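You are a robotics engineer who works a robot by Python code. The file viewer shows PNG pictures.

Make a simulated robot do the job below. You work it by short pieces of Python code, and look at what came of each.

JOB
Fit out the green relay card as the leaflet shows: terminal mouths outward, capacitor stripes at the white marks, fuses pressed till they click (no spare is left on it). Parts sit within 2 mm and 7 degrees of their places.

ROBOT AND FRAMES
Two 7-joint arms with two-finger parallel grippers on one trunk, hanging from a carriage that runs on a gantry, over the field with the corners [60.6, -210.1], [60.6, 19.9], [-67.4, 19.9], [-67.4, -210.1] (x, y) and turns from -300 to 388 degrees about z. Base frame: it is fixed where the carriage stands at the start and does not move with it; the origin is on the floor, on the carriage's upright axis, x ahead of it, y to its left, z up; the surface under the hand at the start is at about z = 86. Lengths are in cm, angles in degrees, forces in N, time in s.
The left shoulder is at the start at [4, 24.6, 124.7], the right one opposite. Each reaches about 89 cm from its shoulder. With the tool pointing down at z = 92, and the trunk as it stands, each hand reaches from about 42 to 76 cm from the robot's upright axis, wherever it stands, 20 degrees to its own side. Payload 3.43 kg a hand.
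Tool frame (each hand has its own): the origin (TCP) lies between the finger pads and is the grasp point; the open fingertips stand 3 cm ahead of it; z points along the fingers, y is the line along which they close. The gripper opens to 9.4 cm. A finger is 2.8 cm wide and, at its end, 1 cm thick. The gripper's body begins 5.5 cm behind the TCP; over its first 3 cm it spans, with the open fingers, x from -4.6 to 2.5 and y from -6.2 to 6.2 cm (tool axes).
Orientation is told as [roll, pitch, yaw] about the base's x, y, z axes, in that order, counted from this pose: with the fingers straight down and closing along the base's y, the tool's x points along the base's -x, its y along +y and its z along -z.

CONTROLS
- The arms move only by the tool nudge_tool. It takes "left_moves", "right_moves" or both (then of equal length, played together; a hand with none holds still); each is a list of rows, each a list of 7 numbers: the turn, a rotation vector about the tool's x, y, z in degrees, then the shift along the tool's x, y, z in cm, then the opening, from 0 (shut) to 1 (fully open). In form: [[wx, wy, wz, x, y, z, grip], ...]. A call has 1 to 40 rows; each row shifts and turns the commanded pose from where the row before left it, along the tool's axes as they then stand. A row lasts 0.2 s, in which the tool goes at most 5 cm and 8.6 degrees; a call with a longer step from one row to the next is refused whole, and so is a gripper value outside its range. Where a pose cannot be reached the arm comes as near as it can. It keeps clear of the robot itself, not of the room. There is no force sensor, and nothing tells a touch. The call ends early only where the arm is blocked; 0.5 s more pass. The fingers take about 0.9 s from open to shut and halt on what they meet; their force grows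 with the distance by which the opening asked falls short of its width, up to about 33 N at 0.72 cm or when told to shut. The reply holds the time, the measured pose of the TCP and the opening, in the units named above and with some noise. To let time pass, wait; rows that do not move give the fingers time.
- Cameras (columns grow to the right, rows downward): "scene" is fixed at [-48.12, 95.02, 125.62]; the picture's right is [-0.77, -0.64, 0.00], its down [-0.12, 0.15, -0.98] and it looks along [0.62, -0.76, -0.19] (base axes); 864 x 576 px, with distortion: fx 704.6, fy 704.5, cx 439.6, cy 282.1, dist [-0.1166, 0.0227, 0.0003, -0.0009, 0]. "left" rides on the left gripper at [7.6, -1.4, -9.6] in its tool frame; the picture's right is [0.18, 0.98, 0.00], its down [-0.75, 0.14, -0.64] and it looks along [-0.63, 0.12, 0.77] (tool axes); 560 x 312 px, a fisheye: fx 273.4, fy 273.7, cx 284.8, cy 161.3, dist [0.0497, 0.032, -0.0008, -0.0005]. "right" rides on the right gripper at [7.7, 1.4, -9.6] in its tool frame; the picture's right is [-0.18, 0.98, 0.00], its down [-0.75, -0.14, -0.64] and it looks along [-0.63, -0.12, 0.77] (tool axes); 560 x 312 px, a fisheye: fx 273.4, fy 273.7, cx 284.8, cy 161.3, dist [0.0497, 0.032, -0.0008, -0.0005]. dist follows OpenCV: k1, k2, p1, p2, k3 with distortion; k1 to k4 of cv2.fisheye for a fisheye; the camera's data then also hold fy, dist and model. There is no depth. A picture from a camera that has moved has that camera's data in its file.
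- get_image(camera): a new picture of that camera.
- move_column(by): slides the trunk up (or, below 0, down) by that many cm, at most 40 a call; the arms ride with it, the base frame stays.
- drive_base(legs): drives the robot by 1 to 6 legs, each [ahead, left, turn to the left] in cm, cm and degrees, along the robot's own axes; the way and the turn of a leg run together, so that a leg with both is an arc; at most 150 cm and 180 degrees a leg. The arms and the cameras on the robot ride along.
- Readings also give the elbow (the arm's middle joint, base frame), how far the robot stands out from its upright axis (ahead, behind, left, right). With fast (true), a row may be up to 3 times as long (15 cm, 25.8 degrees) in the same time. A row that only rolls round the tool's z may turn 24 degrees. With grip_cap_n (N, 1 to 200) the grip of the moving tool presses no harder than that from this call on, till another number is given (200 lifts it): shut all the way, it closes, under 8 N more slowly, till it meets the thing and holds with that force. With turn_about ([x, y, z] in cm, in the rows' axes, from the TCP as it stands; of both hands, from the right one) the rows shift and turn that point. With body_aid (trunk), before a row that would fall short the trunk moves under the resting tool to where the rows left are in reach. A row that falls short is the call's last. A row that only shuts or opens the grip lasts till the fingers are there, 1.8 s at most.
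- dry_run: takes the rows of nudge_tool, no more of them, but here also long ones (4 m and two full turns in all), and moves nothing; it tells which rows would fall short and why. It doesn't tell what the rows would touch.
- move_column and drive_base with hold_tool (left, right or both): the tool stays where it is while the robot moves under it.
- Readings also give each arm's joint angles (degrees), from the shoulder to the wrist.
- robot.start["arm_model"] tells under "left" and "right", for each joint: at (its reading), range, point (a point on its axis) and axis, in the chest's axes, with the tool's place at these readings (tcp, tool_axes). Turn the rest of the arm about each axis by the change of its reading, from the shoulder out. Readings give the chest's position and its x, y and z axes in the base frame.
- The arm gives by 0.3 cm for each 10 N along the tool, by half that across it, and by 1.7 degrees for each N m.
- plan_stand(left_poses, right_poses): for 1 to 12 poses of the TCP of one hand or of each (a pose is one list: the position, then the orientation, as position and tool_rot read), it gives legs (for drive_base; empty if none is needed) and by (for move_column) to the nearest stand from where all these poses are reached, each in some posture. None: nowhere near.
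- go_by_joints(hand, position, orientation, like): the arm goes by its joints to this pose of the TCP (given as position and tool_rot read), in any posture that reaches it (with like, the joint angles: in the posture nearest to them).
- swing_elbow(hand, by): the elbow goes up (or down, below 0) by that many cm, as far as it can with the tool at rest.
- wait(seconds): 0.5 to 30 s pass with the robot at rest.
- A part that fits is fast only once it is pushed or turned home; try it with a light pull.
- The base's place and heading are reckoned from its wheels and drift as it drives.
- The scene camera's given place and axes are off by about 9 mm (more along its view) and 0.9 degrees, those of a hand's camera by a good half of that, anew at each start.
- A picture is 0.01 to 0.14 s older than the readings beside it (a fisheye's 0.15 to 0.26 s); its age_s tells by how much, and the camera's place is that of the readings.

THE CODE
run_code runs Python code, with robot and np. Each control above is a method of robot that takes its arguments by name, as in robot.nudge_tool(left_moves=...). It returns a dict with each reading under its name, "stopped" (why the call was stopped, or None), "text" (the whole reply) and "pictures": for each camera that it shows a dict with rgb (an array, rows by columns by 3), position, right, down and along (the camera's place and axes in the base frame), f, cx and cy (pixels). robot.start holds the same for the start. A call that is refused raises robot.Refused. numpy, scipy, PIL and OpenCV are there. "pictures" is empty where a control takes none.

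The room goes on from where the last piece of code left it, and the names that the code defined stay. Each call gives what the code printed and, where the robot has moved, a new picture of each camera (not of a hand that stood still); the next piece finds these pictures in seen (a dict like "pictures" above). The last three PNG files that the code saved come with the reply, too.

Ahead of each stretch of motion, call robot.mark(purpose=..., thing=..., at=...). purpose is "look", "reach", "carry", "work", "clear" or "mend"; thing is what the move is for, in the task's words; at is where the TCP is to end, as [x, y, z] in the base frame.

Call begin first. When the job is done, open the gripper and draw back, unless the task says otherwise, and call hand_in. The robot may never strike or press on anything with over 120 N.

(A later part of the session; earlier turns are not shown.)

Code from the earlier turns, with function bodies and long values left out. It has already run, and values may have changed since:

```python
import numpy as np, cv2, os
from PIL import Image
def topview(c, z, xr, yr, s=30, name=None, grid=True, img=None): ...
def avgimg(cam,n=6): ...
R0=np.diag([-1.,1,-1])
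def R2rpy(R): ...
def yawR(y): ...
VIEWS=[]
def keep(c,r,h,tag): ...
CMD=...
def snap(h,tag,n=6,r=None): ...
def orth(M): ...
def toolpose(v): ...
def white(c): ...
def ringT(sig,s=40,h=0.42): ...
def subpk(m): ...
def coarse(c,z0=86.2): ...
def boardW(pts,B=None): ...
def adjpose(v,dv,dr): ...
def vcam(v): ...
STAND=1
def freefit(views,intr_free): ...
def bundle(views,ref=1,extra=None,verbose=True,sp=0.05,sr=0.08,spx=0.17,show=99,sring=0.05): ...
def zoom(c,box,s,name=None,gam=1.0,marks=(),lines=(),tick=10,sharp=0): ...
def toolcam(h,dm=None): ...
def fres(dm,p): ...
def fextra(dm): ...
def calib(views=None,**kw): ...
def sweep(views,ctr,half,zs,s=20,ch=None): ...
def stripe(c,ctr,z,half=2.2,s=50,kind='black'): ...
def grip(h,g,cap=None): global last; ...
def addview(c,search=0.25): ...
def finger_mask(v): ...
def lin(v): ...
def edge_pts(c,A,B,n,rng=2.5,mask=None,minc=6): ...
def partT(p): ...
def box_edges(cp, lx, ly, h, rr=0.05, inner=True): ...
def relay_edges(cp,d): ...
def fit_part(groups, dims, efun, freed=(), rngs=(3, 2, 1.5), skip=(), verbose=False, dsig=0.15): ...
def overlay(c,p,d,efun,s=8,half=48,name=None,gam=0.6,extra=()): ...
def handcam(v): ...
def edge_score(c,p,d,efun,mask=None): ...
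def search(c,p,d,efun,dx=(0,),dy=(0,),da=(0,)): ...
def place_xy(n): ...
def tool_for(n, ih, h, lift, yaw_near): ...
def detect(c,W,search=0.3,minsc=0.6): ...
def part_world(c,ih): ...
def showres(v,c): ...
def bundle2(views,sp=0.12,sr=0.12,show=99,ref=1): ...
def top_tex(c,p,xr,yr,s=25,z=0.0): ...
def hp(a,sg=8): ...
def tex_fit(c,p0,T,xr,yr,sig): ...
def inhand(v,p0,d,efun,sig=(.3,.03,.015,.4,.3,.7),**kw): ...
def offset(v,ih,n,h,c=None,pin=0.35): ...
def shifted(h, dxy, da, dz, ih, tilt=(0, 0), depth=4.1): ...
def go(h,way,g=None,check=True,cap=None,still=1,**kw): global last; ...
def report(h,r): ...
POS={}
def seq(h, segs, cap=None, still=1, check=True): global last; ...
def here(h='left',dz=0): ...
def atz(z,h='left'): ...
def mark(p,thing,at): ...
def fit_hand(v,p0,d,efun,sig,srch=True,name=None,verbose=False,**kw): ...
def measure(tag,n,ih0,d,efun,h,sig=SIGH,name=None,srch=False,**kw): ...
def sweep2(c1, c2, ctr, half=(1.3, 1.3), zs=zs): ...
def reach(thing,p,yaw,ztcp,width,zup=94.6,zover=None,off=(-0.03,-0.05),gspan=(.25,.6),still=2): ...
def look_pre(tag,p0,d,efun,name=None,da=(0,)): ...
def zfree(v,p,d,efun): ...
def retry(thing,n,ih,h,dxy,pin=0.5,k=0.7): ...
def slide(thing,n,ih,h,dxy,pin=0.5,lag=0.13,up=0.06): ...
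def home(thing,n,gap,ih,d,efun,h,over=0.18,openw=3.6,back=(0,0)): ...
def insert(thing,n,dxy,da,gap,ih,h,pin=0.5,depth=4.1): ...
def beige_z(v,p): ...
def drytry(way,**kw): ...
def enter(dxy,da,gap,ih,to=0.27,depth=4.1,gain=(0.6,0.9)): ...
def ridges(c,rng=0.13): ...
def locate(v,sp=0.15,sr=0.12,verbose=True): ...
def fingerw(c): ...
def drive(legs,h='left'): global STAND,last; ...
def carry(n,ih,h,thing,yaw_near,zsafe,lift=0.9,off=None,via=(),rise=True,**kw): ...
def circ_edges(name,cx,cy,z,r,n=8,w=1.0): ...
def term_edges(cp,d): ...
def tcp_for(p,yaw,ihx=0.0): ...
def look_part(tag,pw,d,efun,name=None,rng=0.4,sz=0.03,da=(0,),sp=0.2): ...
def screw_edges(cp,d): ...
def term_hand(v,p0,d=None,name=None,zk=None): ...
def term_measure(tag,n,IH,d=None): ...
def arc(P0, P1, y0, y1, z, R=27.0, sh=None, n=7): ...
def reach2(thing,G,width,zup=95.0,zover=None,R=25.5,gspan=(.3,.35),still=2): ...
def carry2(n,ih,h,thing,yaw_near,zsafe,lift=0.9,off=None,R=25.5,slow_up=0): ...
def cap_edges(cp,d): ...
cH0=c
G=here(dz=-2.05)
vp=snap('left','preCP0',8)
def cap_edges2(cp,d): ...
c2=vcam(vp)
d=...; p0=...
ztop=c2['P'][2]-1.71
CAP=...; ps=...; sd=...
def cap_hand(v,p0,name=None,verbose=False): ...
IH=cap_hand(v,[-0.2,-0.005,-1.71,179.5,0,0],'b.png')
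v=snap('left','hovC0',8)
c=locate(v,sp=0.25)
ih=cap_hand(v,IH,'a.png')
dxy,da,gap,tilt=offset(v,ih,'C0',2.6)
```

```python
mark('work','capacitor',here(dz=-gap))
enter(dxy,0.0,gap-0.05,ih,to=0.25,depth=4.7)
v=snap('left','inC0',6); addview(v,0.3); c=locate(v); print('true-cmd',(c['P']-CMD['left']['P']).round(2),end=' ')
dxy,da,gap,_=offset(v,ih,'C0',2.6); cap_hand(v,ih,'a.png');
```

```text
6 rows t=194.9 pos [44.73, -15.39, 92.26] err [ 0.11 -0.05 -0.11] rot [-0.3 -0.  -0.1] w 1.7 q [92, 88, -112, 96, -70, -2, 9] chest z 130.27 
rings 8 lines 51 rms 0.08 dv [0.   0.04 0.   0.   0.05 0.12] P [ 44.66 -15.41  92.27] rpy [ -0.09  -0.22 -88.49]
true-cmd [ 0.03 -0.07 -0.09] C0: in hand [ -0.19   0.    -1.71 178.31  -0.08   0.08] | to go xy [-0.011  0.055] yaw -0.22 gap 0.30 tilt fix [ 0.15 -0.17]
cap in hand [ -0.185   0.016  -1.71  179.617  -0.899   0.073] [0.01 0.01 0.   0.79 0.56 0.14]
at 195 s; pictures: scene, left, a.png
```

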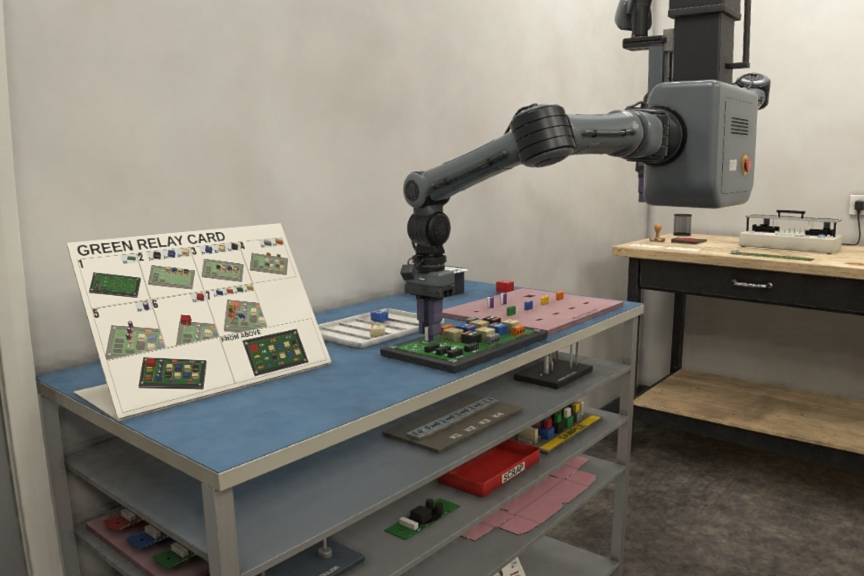

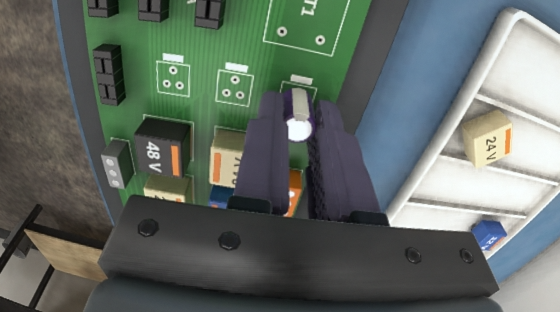

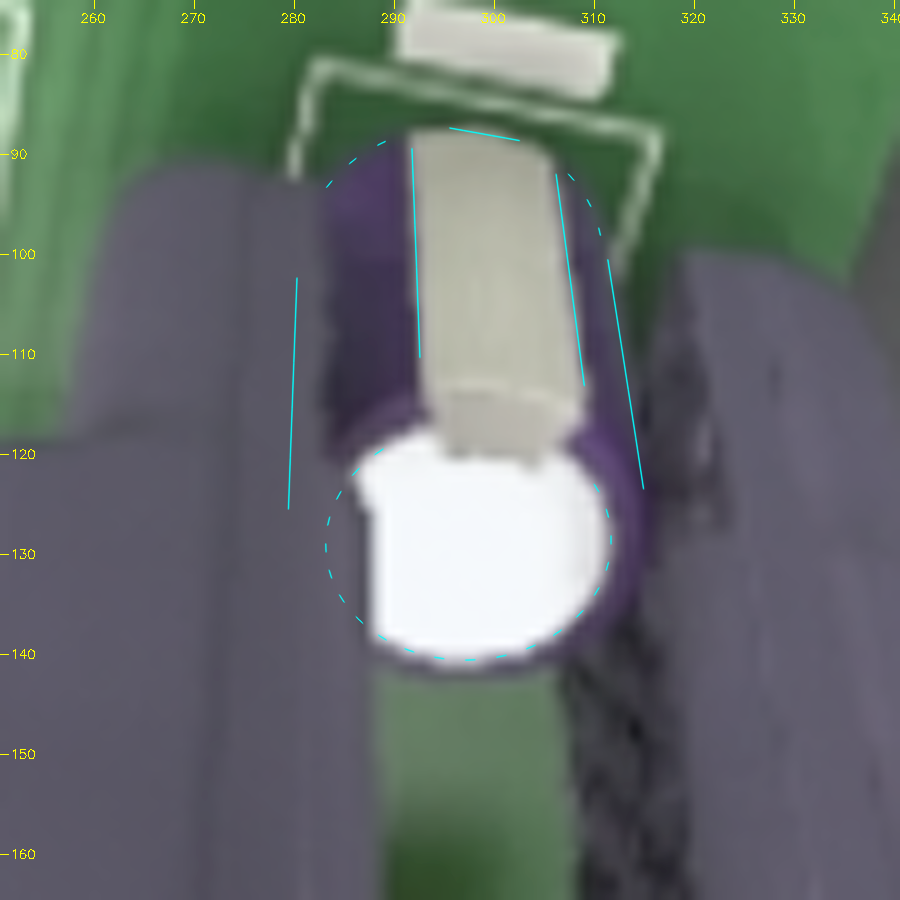

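```python
mark('work','capacitor',here(dz=-gap)); t=list(here(dz=-gap-0.14)); t[1]+=0.03
seq('left',[([t],dict(v=.3,acc=3))],still=2)
v=snap('left','homeC0',6); addview(v,0.3); c=locate(v); print('true-cmd',(c['P']-CMD['left']['P']).round(2),end=' ')
ih2=cap_hand(v,ih,'a.png'); dxy,da,gap,_=offset(v,ih,'C0',2.6)
```

```text
4 rows t=195.8 pos [44.7, -15.37, 92.13] err [ 0.08 -0.06  0.2 ] rot [-0.3  0.1 -0.1] w 1.7 q [92, 88, -112, 96, -69, -2, 9] chest z 130.28 
rings 8 lines 50 rms 0.08 dv [ 0.05  0.04 -0.11  0.01  0.03  0.11] P [ 44.66 -15.41  92.03] rpy [ -0.11  -0.27 -88.48]
true-cmd [ 0.04 -0.1   0.1 ] cap in hand [ -0.185   0.014  -1.71  179.367  -0.346   0.066] [0.01 0.01 0.   0.8  0.55 0.14]
C0: in hand [ -0.19   0.    -1.71 178.31  -0.08   0.08] | to go xy [-0.01   0.055] yaw -0.23 gap 0.05 tilt fix [ 0.2  -0.19]
at 196 s; pictures: scene, a.png
```

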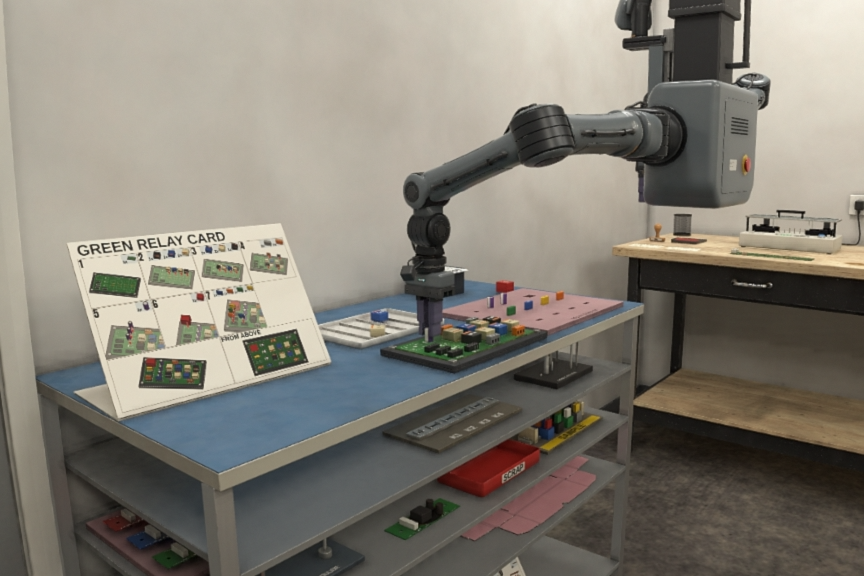

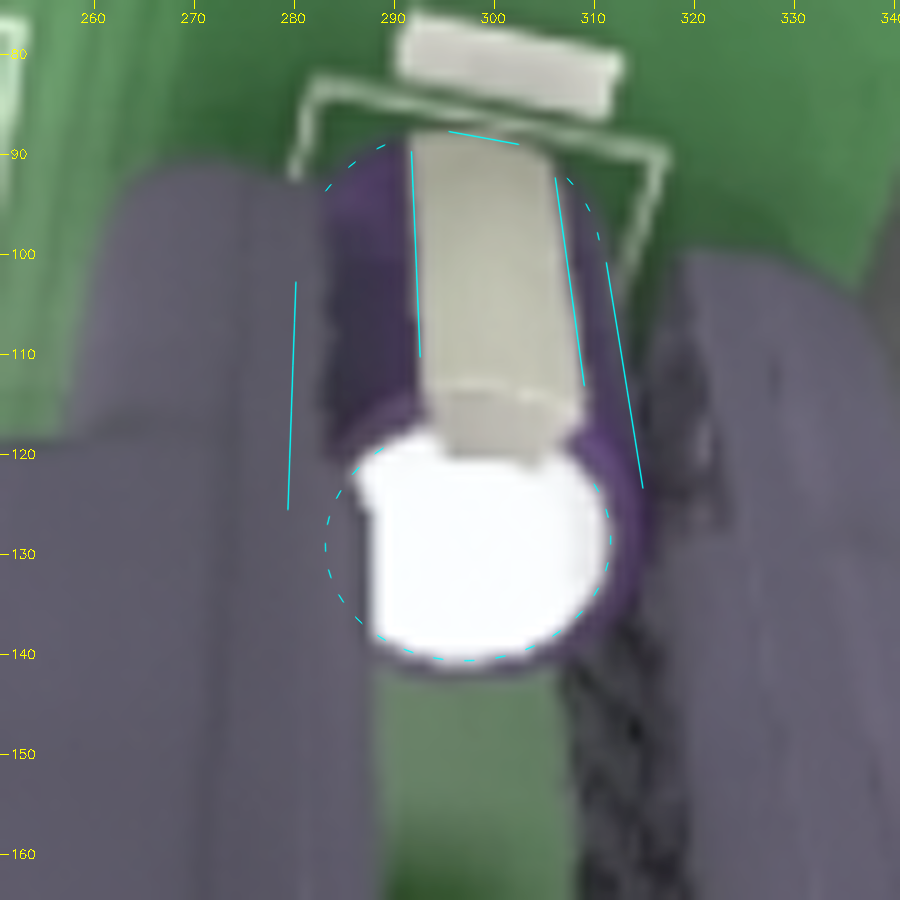

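```python
mark('clear','capacitor',here(dz=3)); seq('left',[('grip',2.6)],still=0)
ps,_,sd=fit_part([([cH0],search(cH0,[55.05,-52.15,89.87,89.5,0,0],CAP,cap_edges2,dx=np.arange(-.3,.31,.05),dy=np.arange(-.3,.31,.05)),[.3,.3,.003,5,.02,.02])],CAP,cap_edges2,rngs=(2,1.5)); print(ps[0].round(2))
reach2('capacitor',(55.17,-52.1,91.55,269.8),2.8,zup=95.5,zover=95.0)
vp,pre=look_pre('preCP1',[0,0,-1.68,180,0,0],CAP,cap_edges2,'b.png')
assert abs(pre[1])<0.25 and abs(pre[0])<0.45
grip('left',0.0,cap=15)
v=snap('left','gripCP1',8); v['st']=STAND; zt=np.mean([toolpose(v)[0][2],toolpose(vp)[0][2]]); print('tool z',zt)
IH=cap_hand(v,[pre[0],0.0,89.87-zt+0.1,179.5,0,0],'a.png'); IH[5]=0
```

```text
1 rows t=196.7 pos [44.56, -15.51, 91.81] err [-0.06 -0.2  -0.12] rot [-0.3  0.1 -0.1] w 2.59 q [91, 88, -113, 95, -69, -2, 9] chest z 130.26 
[ 55.06 -52.24  89.87  89.77   0.    -0.  ]
17 rows t=200.4 pos [55.15, -52.27, 91.51] err [-0.02 -0.17 -0.04] rot [-0.2 -0.2 -0.3] w 2.79 q [90, 40, -111, 104, -70, -5, 64] chest z 129.74 
before the grip [ -0.06   0.07  -1.68 180.23  -0.01  -0.03]
t=201.6 pos [55.15, -52.26, 91.49] err [-0.02 -0.16 -0.06] rot [-0.2 -0.2 -0.3] w 1.7 q [90, 40, -111, 104, -70, -5, 64] chest z 129.74 
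tool z 91.53790084068245
cap in hand [ -0.129  -0.012  -1.568 179.027   0.867   0.009] [0.01 0.01 0.   0.83 0.5  0.14]
at 202 s; pictures: scene, left, b.png, a.png
```

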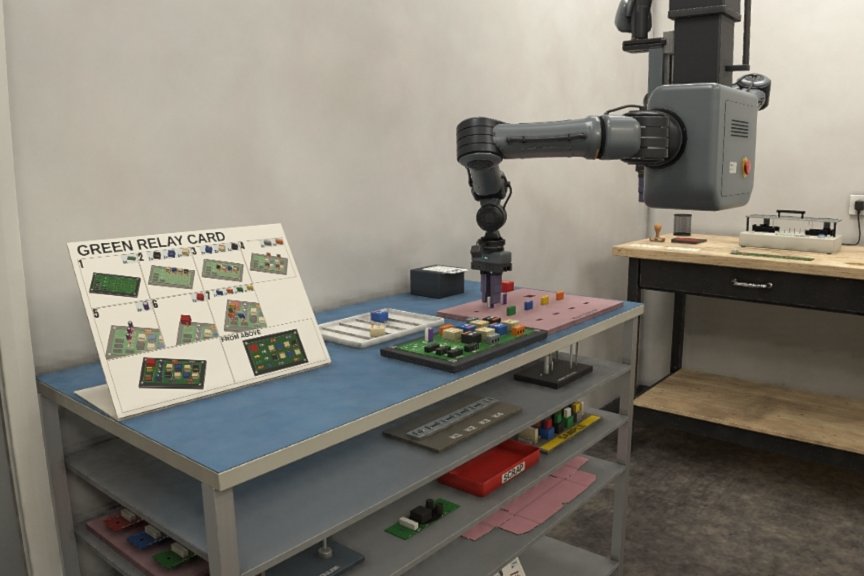

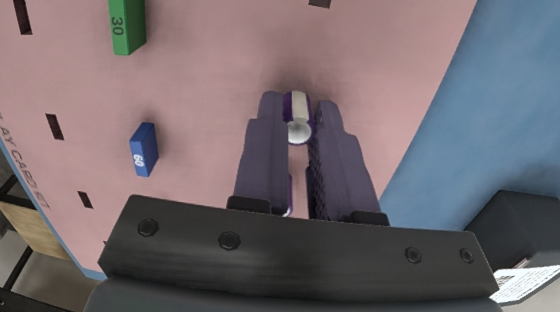

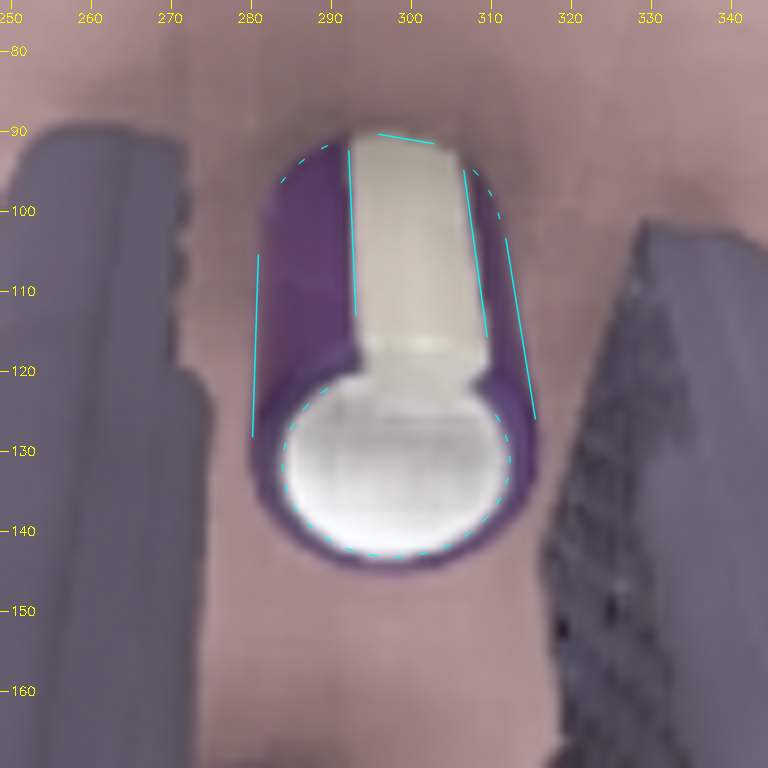

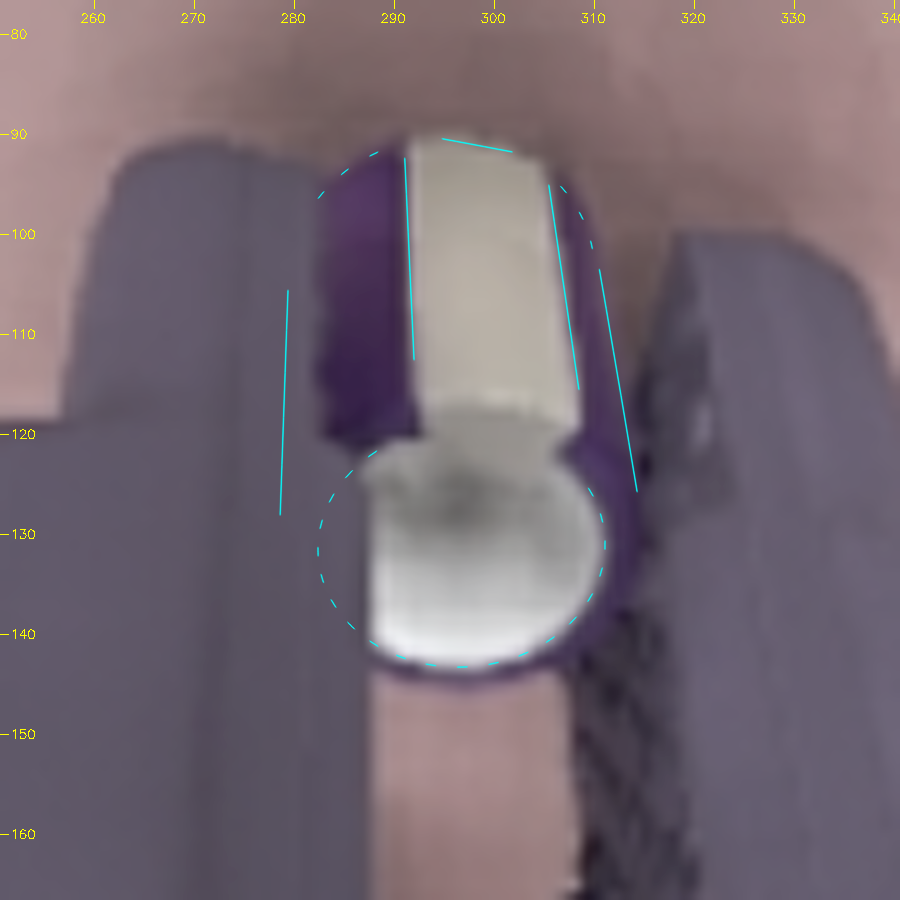

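```python
IH=np.array([-0.115,-0.005,-1.64,179.2,0.1,0])
carry2('C1',IH,2.65,'capacitor',270,96.0,off=(0.02,-0.06,-0.09),lift=0.95)
v=snap('left','hovC1',8); addview(v,0.4); c=locate(v,sp=0.25); ih=cap_hand(v,IH,'a.png')
print('true-cmd',(c['P']-CMD['left']['P']).round(2)); dxy,da,gap,tilt=offset(v,IH,'C1',2.65)
```

```text
20 rows t=205.7 pos [40.94, -15.34, 92.93] err [-0.08 -0.13 -0.07] rot [-0.2 -0.1 -0.4] w 1.7 q [99, 95, -117, 102, -73, -4, 6] chest z 129.74 
rings 5 lines 45 rms 0.08 dv [ 0.01 -0.02 -0.04 -0.04  0.09  0.15] P [ 40.91 -15.32  92.88] rpy [ -0.02  -0.23 -89.8 ]
cap in hand [ -0.063  -0.006  -1.64  178.39    0.153   0.033] [0.01 0.01 0.   0.77 0.56 0.14]
true-cmd [-0.11 -0.11 -0.11]
C1: in hand [ -0.12  -0.    -1.64 179.2    0.1    0.  ] | to go xy [0.129 0.073] yaw 0.20 gap 0.93 tilt fix [ 0.33 -0.02]
at 206 s; pictures: scene, left, a.png
```

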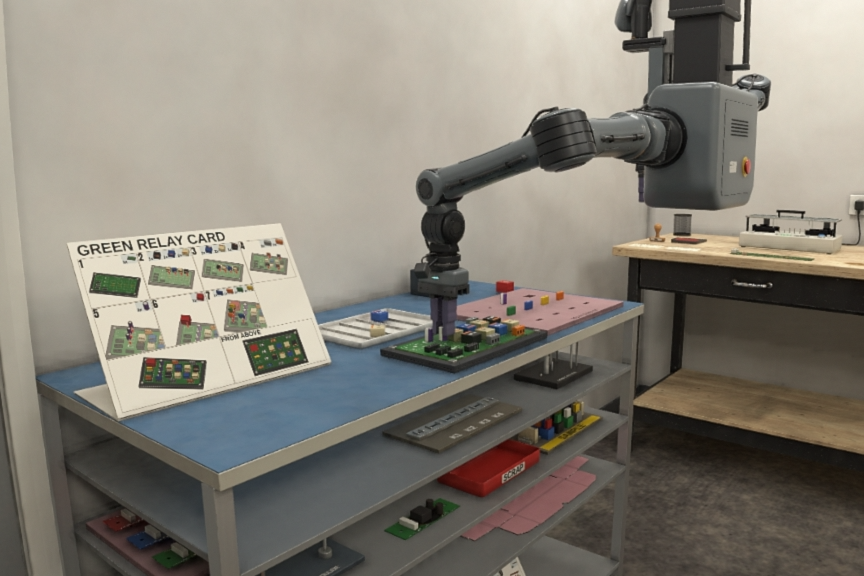

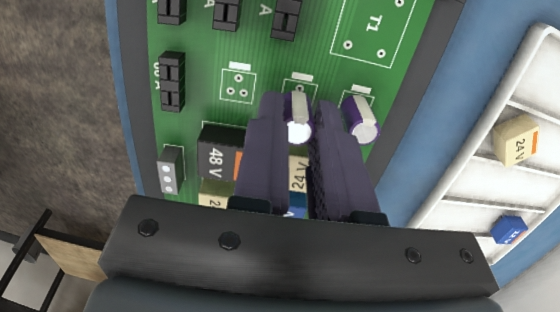

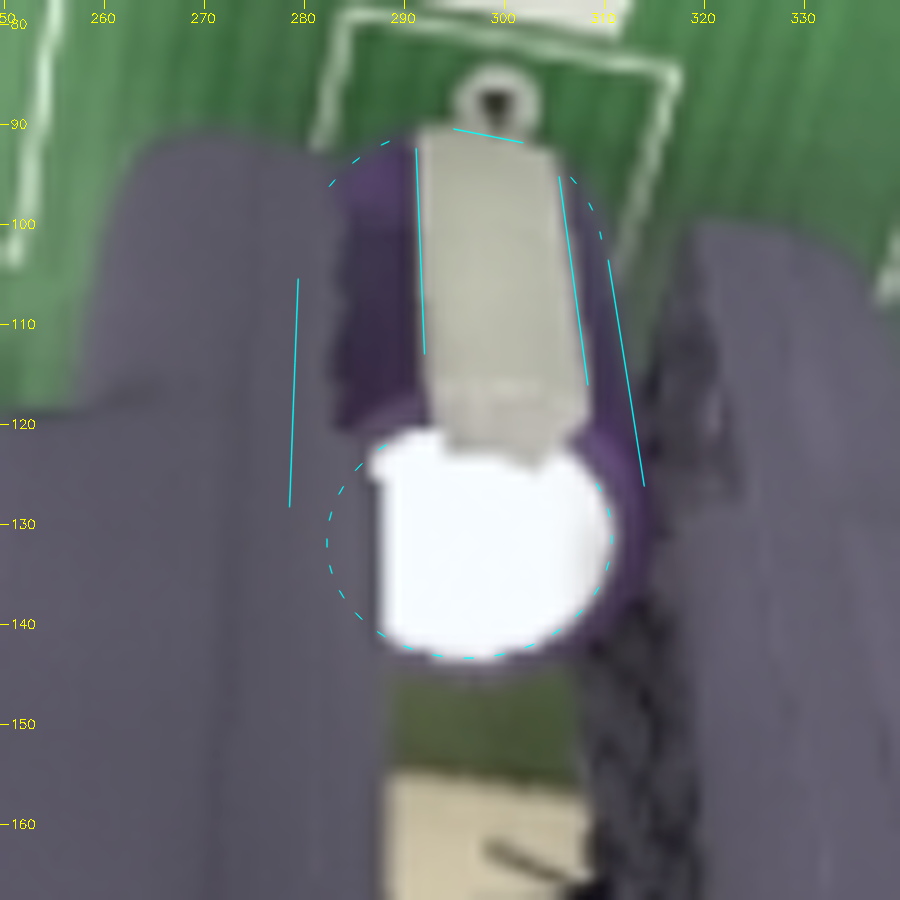

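```python
ih=np.array([-0.095,-0.005,-1.64,178.8,0.1,0]); dxy,da,gap,tilt=offset(v,ih,'C1',2.65)
v,gap,back=insert('capacitor','C1',dxy*[1.2,0.9],da,gap,ih,2.65,depth=4.7)
home('capacitor','C1',gap,ih,CAP,cap_edges2,2.65,back=back,openw=2.55,over=0.15)
zoom(dict(avgimg('left',3)[0]),(220,60,420,180),6,'c.png')
reach2('capacitor',(55.17,-58.1,91.55,269.8),2.8,zup=95.6,zover=95.0)
vp,pre=look_pre('preCP2',[0,0,-1.66,180,0,0],CAP,cap_edges2,'b.png')
assert abs(pre[1])<0.25 and abs(pre[0])<0.45
grip('left',0.0,cap=15)
v=snap('left','gripCP2',8); v['st']=STAND; zt=np.mean([toolpose(v)[0][2],toolpose(vp)[0][2]]); print('tool z',zt)
IH=cap_hand(v,[pre[0],0.0,0.6*(89.92-zt)+0.4*-1.67,179.5,0,0],'a.png'); IH[5]=0
```

```text
C1: in hand [ -0.1   -0.    -1.64 178.8    0.1    0.  ] | to go xy [0.129 0.093] yaw 0.60 gap 0.93 tilt fix [ 0.33 -0.02]
6 rows t=207.0 pos [41.06, -15.24, 92.28] err [-0.05 -0.11 -0.07] rot [-0.3  0.1  0. ] w 1.7 q [98, 95, -117, 101, -72, -4, 7] chest z 129.75 
rings 5 lines 44 rms 0.06 dv [ 0.02 -0.03  0.    0.01  0.   -0.01] P [ 41.07 -15.23  92.25] rpy [ -0.13  -0.24 -88.97]
true-cmd [-0.04 -0.1  -0.1 ] C1: in hand [ -0.1   -0.    -1.64 178.8    0.1    0.  ] | to go xy [-0.018  0.001] yaw -0.24 gap 0.29 tilt fix [ 0.35 -0.12]
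3 rows t=207.7 pos [41.06, -15.32, 92.0] err [-0.05 -0.19  0.09] rot [-0.3  0.1  0. ] w 1.7 q [98, 94, -118, 101, -71, -4, 7] chest z 129.76 
C1: in hand [ -0.1   -0.    -1.64 178.8    0.1    0.  ] | to go xy [-0.019 -0.002] yaw -0.23 gap 0.04 tilt fix [ 0.35 -0.18]
1 rows t=208.5 pos [41.17, -15.16, 91.85] err [ 0.06 -0.03 -0.06] rot [-0.2  0.2  0. ] w 2.6 q [98, 94, -118, 100, -70, -4, 7] chest z 129.74 
19 rows t=212.4 pos [54.95, -58.14, 91.57] err [-0.22 -0.04  0.02] rot [-0.2  0.   0.2] w 2.81 q [90, 30, -111, 102, -69, -5, 71] chest z 130.18 
before the grip [ -0.02   0.08  -1.66 179.97   0.    -0.02]
t=213.7 pos [54.97, -58.14, 91.58] err [-0.2  -0.04  0.03] rot [-0.2 -0.2 -0.5] w 1.71 q [90, 30, -111, 102, -69, -5, 70] chest z 130.18 
tool z 91.59907371180297
cap in hand [  0.001  -0.004  -1.676 178.659  -0.033  -0.087] [0.01 0.01 0.   0.8  0.53 0.14]
at 214 s; pictures: scene, left, c.png, b.png, a.png
```

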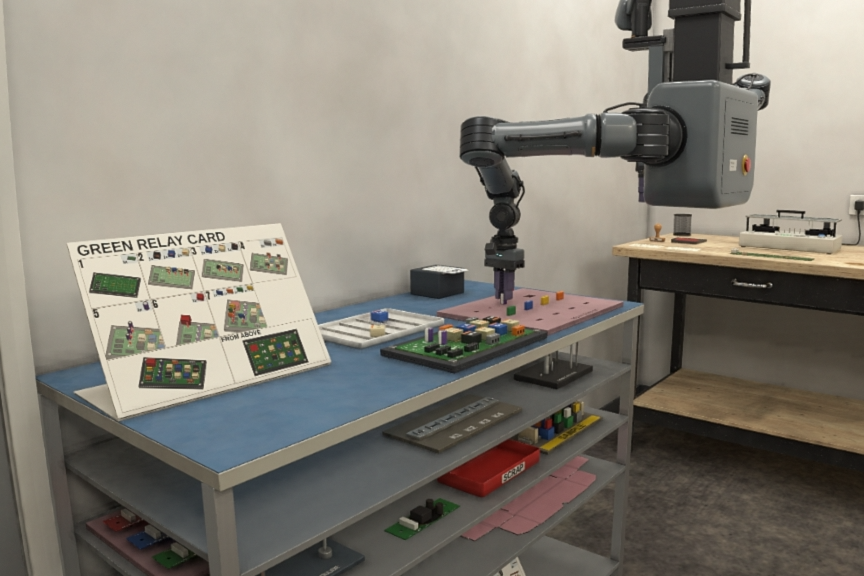

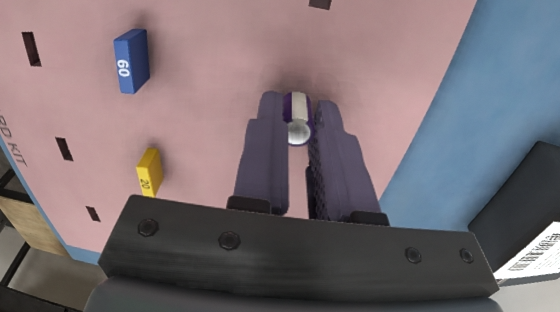

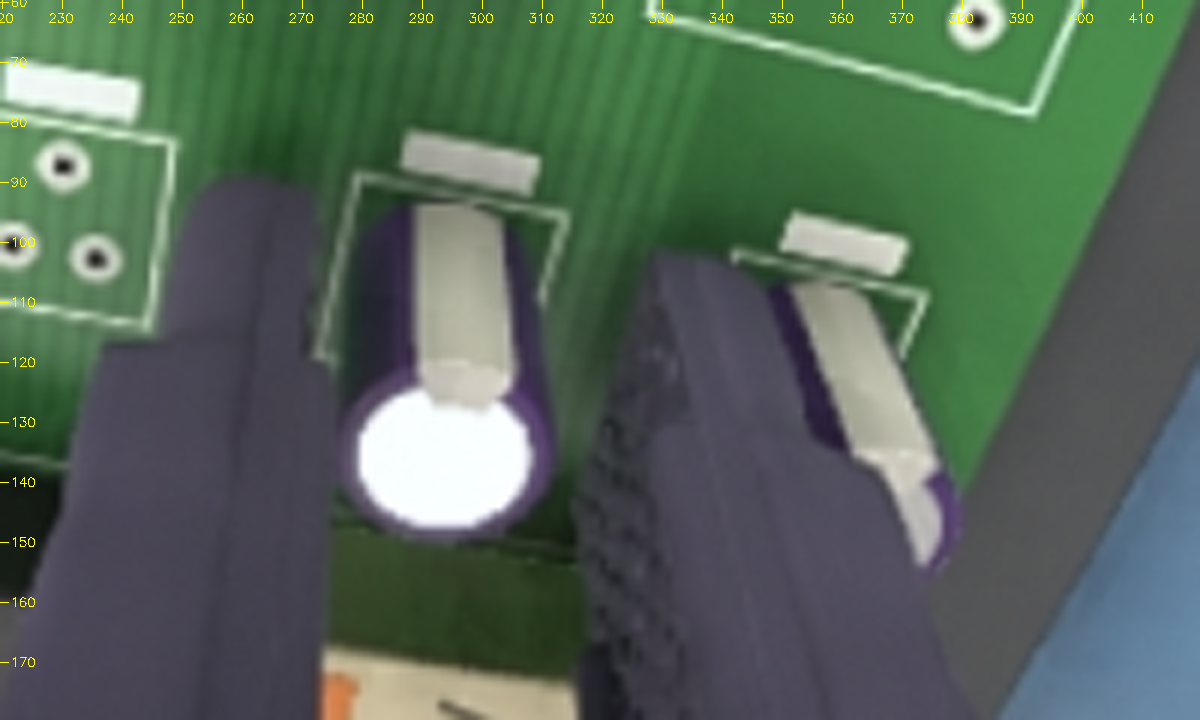

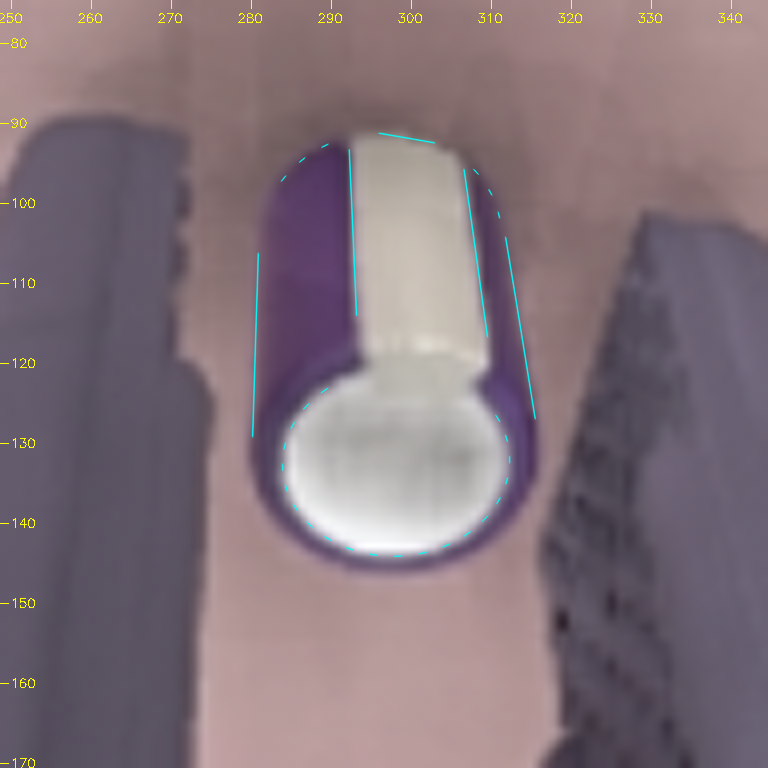

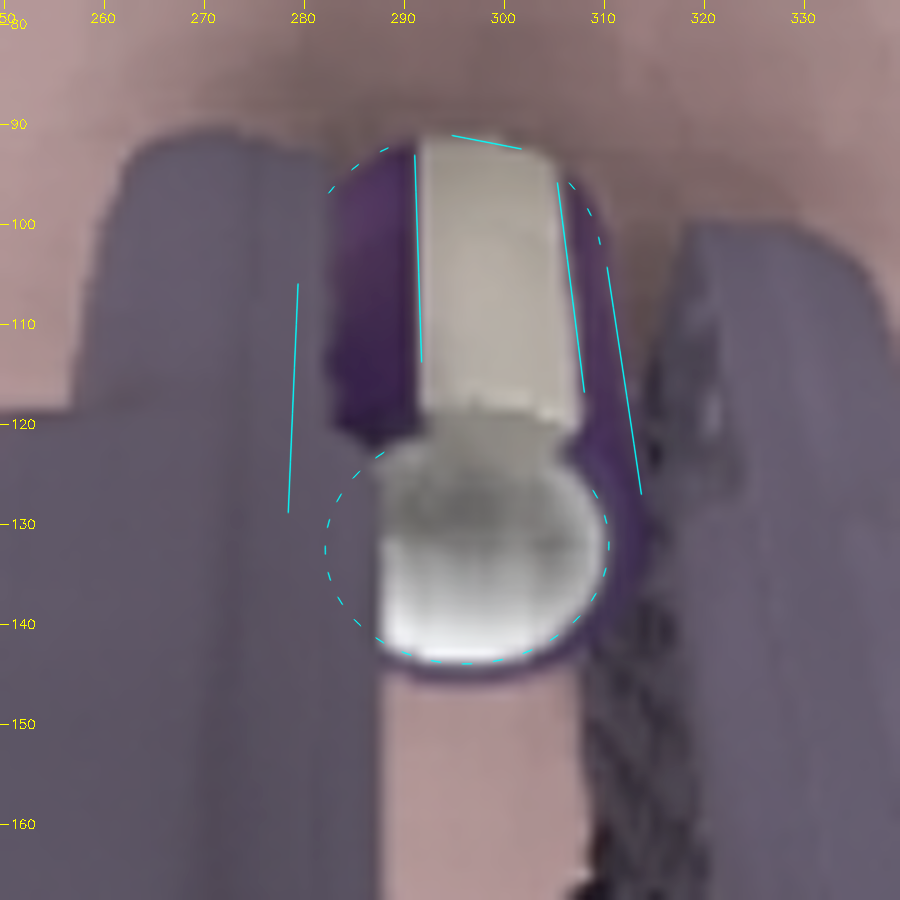

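```python
IH=np.array([-0.03,-0.005,-1.676,178.8,0.0,0])
carry2('C2',IH,2.65,'capacitor',270,96.0,off=(-0.06,-0.1,-0.1),lift=0.95)
v=snap('left','hovC2',8); addview(v,0.4); c=locate(v,sp=0.25); ih=cap_hand(v,IH,'a.png')
print('true-cmd',(c['P']-CMD['left']['P']).round(2)); dxy,da,gap,tilt=offset(v,IH,'C2',2.65)
```

```text
22 rows t=218.2 pos [37.48, -15.11, 93.03] err [-0.02 -0.05 -0.01] rot [-0.1 -0.   0.1] w 1.71 q [88, 101, -107, 107, -72, -5, 6] chest z 129.68 
rings 4 lines 36 rms 0.08 dv [ 0.07 -0.03 -0.04 -0.02 -0.02 -0.  ] P [ 37.5  -15.15  92.98] rpy [ -0.03  -0.11 -89.11]
cap in hand [  0.02   -0.008  -1.676 178.365  -0.939  -0.071] [0.01 0.01 0.   0.76 0.62 0.14]
true-cmd [-0.   -0.09 -0.07]
C2: in hand [ -0.03  -0.    -1.68 178.8    0.     0.  ] | to go xy [-0.056 -0.005] yaw -0.10 gap 0.98 tilt fix [ 0.11 -0.02]
at 218 s; pictures: scene, left, a.png
```

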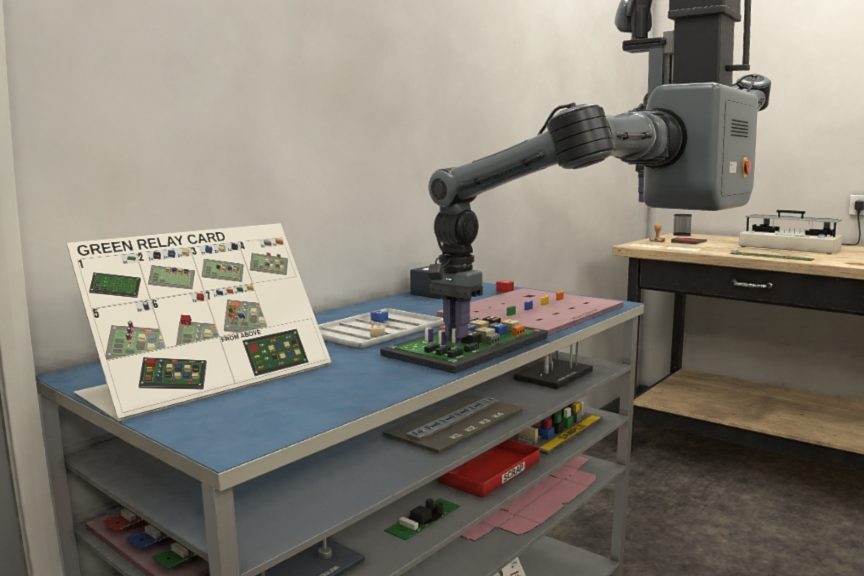

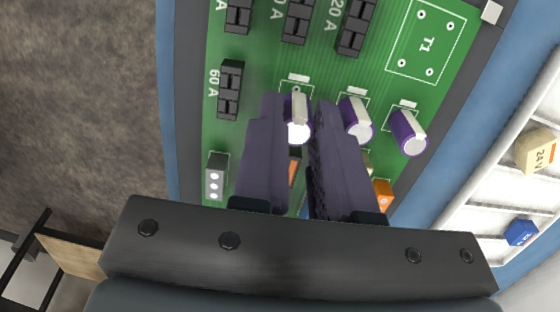

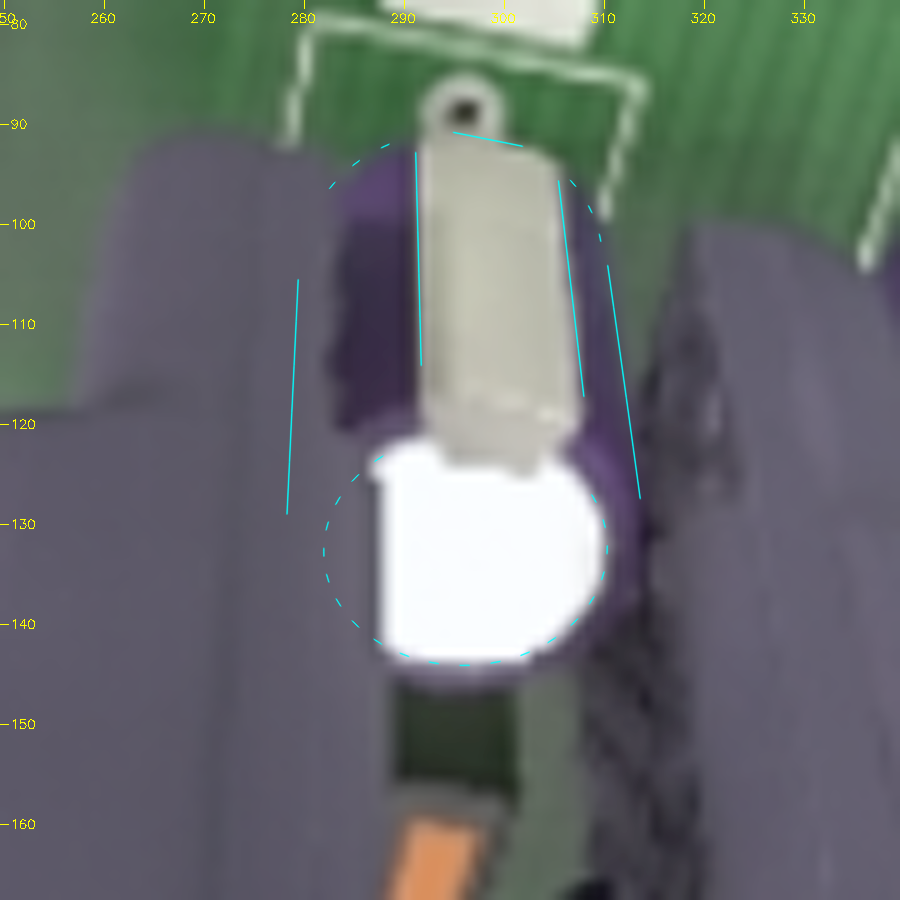

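```python
ih=IH.copy()
v,gap,back=insert('capacitor','C2',dxy*[1.2,0],0.0,gap,ih,2.65,depth=4.7)
home('capacitor','C2',gap,ih,CAP,cap_edges2,2.65,back=back,openw=2.55,over=0.15)
V={(v_['h'],v_['tag']):v_ for v_ in VIEWS}
cRn,_=avgimg('right',8); cRn=keep(cRn,last,'right','stand2R'); cRn['st']=STAND; cRn=vcam(cRn)
vs=[vcam(V['right','stand1']),cRn,vcam(V['left','stand1'])]
zs=np.arange(88,90.5,0.05); print(sweep2(vs[0],vs[1],(66.5,-76),(1.6,1.3),zs),sweep2(vs[0],vs[2],(66.5,-76),(1.6,1.3),zs),sweep2(vs[1],vs[2],(66.5,-76),(1.6,1.3),zs))
Image.fromarray(np.hstack([topview(c_,89.2,(60,72),(-81,-71),s=50) for c_ in vs])).save('a.png')
Image.fromarray(np.hstack([zoom(V['left','hovN0'],(480,250,550,305),10,sharp=.6),zoom(V['left','highTNR'],(490,250,560,305),10,sharp=.6)])).save('b.png')
```

```text
6 rows t=219.5 pos [37.35, -15.08, 92.44] err [-0.11 -0.02  0.1 ] rot [0.  0.  0.1] w 1.71 q [88, 101, -108, 106, -71, -5, 6] chest z 129.68 
rings 4 lines 35 rms 0.09 dv [ 0.05 -0.01 -0.18 -0.03 -0.02  0.03] P [ 37.45 -15.16  92.28] rpy [ -0.02  -0.03 -89.14]
true-cmd [-0.01 -0.1  -0.06] C2: in hand [ -0.03  -0.    -1.68 178.8    0.     0.  ] | to go xy [-0.006  0.004] yaw -0.06 gap 0.28 tilt fix [ 0.03 -0.02]
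3 rows t=220.2 pos [37.35, -15.17, 92.06] err [-0.11 -0.11  0.15] rot [-0.1  0.1  0. ] w 1.71 q [87, 100, -108, 106, -70, -5, 6] chest z 129.69 
C2: in hand [ -0.03  -0.    -1.68 178.8    0.     0.  ] | to go xy [-0.005  0.005] yaw -0.07 gap 0.10 tilt fix [ 0.06 -0.15]
1 rows t=221.0 pos [37.57, -15.28, 91.83] err [ 0.11 -0.22 -0.08] rot [-0.2  0.1  0. ] w 2.58 q [87, 100, -108, 106, -70, -5, 6] chest z 129.68 
(np.float64(89.5), np.float32(0.86)) (np.float64(89.3), np.float32(0.9)) (np.float64(89.45), np.float32(0.89))
at 221 s; pictures: scene, left, a.png, b.png
```

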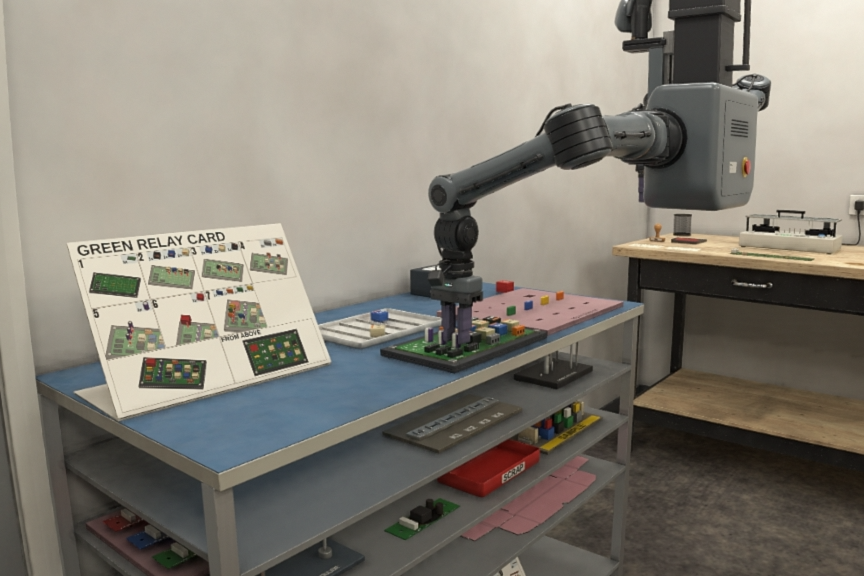

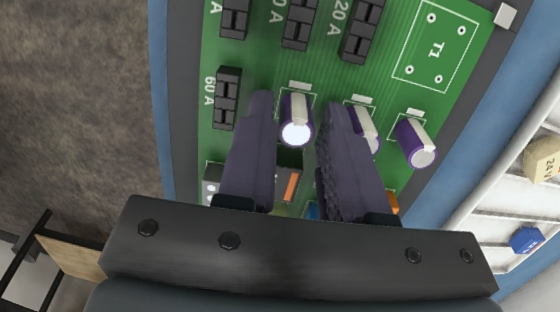

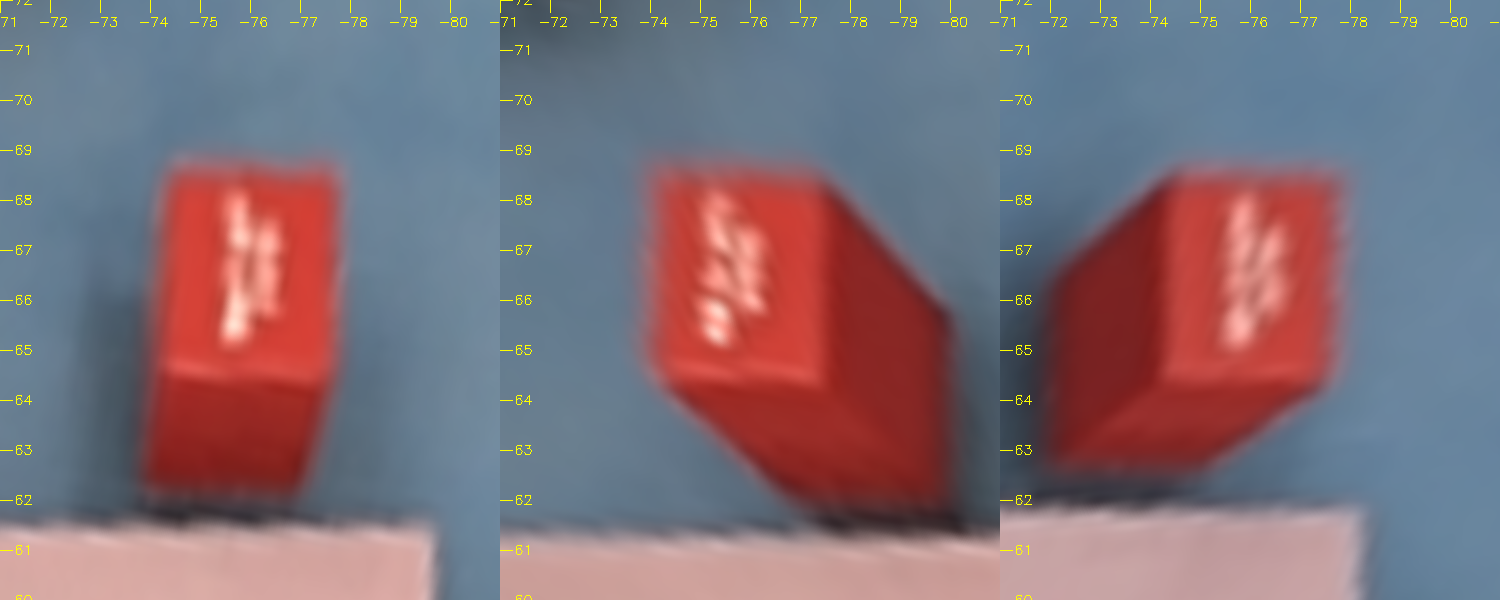

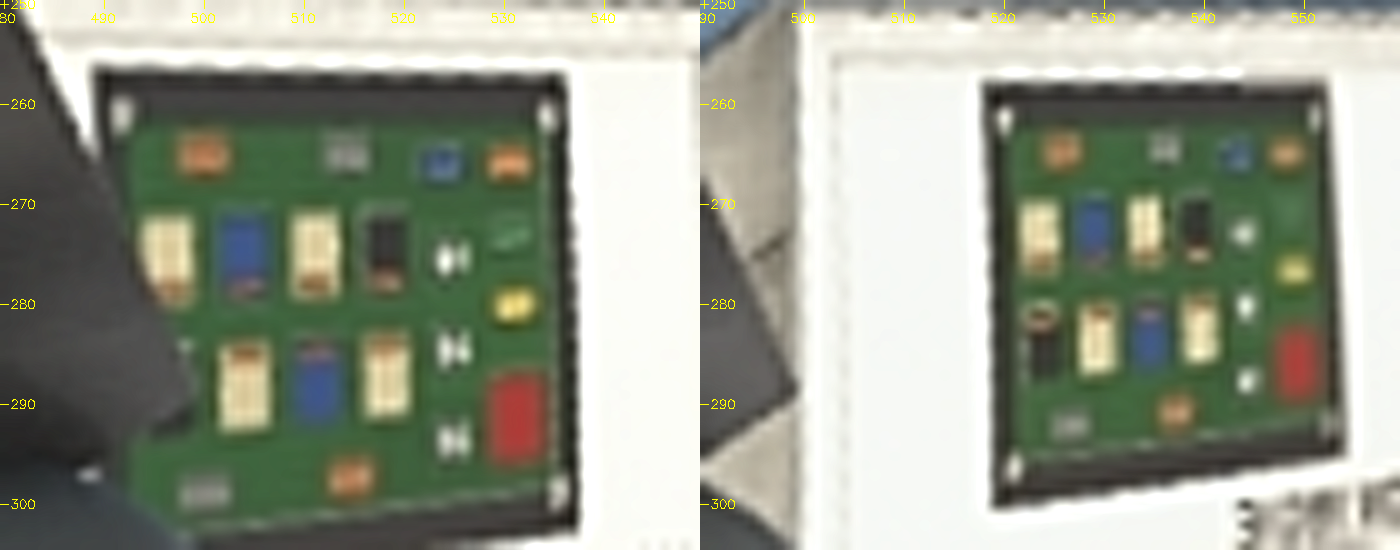

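```python
s=CMD['left']
for zo in (94.6,93.2):
    print(zo,drytry([atz(96.0),(66.4,-75.95,zo+.5,267),(66.4,-75.95,91.0,267)],rad=1.8,acc=1.1))
```

```text
94.6 every row is in reach
93.2 every row is in reach
at 221 s; pictures: scene
```

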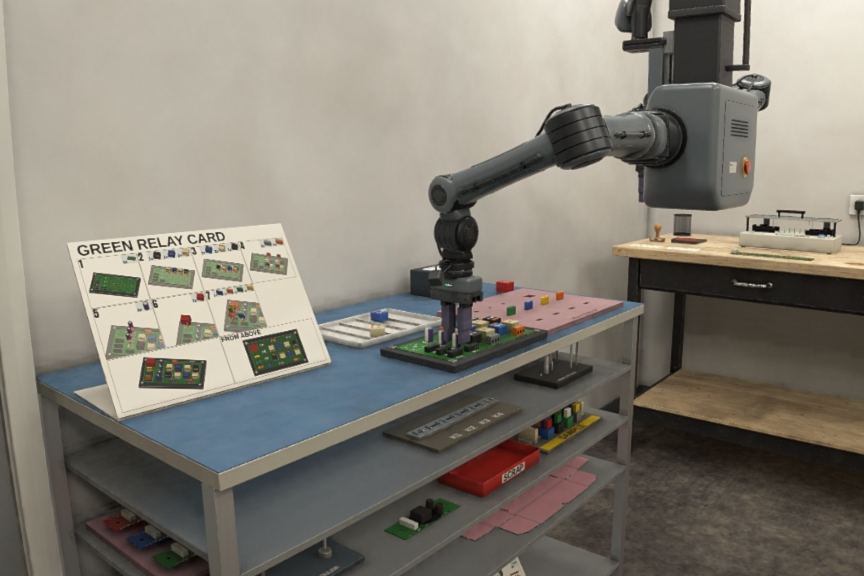

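```python
import inspect
V={(v.get('h'),v.get('tag')):v for v in VIEWS}
def big(tag,name,s=2.5,h='left',gam=0.8):
    im=V[(h,tag)]['rgb']; im=(255*(np.clip(im,0,255)/255.)**gam).astype(np.uint8)
    Image.fromarray(cv2.resize(im,None,fx=s,fy=s,interpolation=cv2.INTER_CUBIC)).save(name)
big('homeC2','a.png'); big('preCP2','b.png'); big('hovN0','c.png')
import os; print(os.getcwd(), sorted(os.listdir('.'))[:200])
```

```text
/workdir/runs/start0 ['.link', '.mark', '.new', '.shown', 'a.png', 'b.png', 'c.png', 'now.json', 'pics', 'printed.txt']
at 221 s; pictures: a.png, b.png, c.png
```

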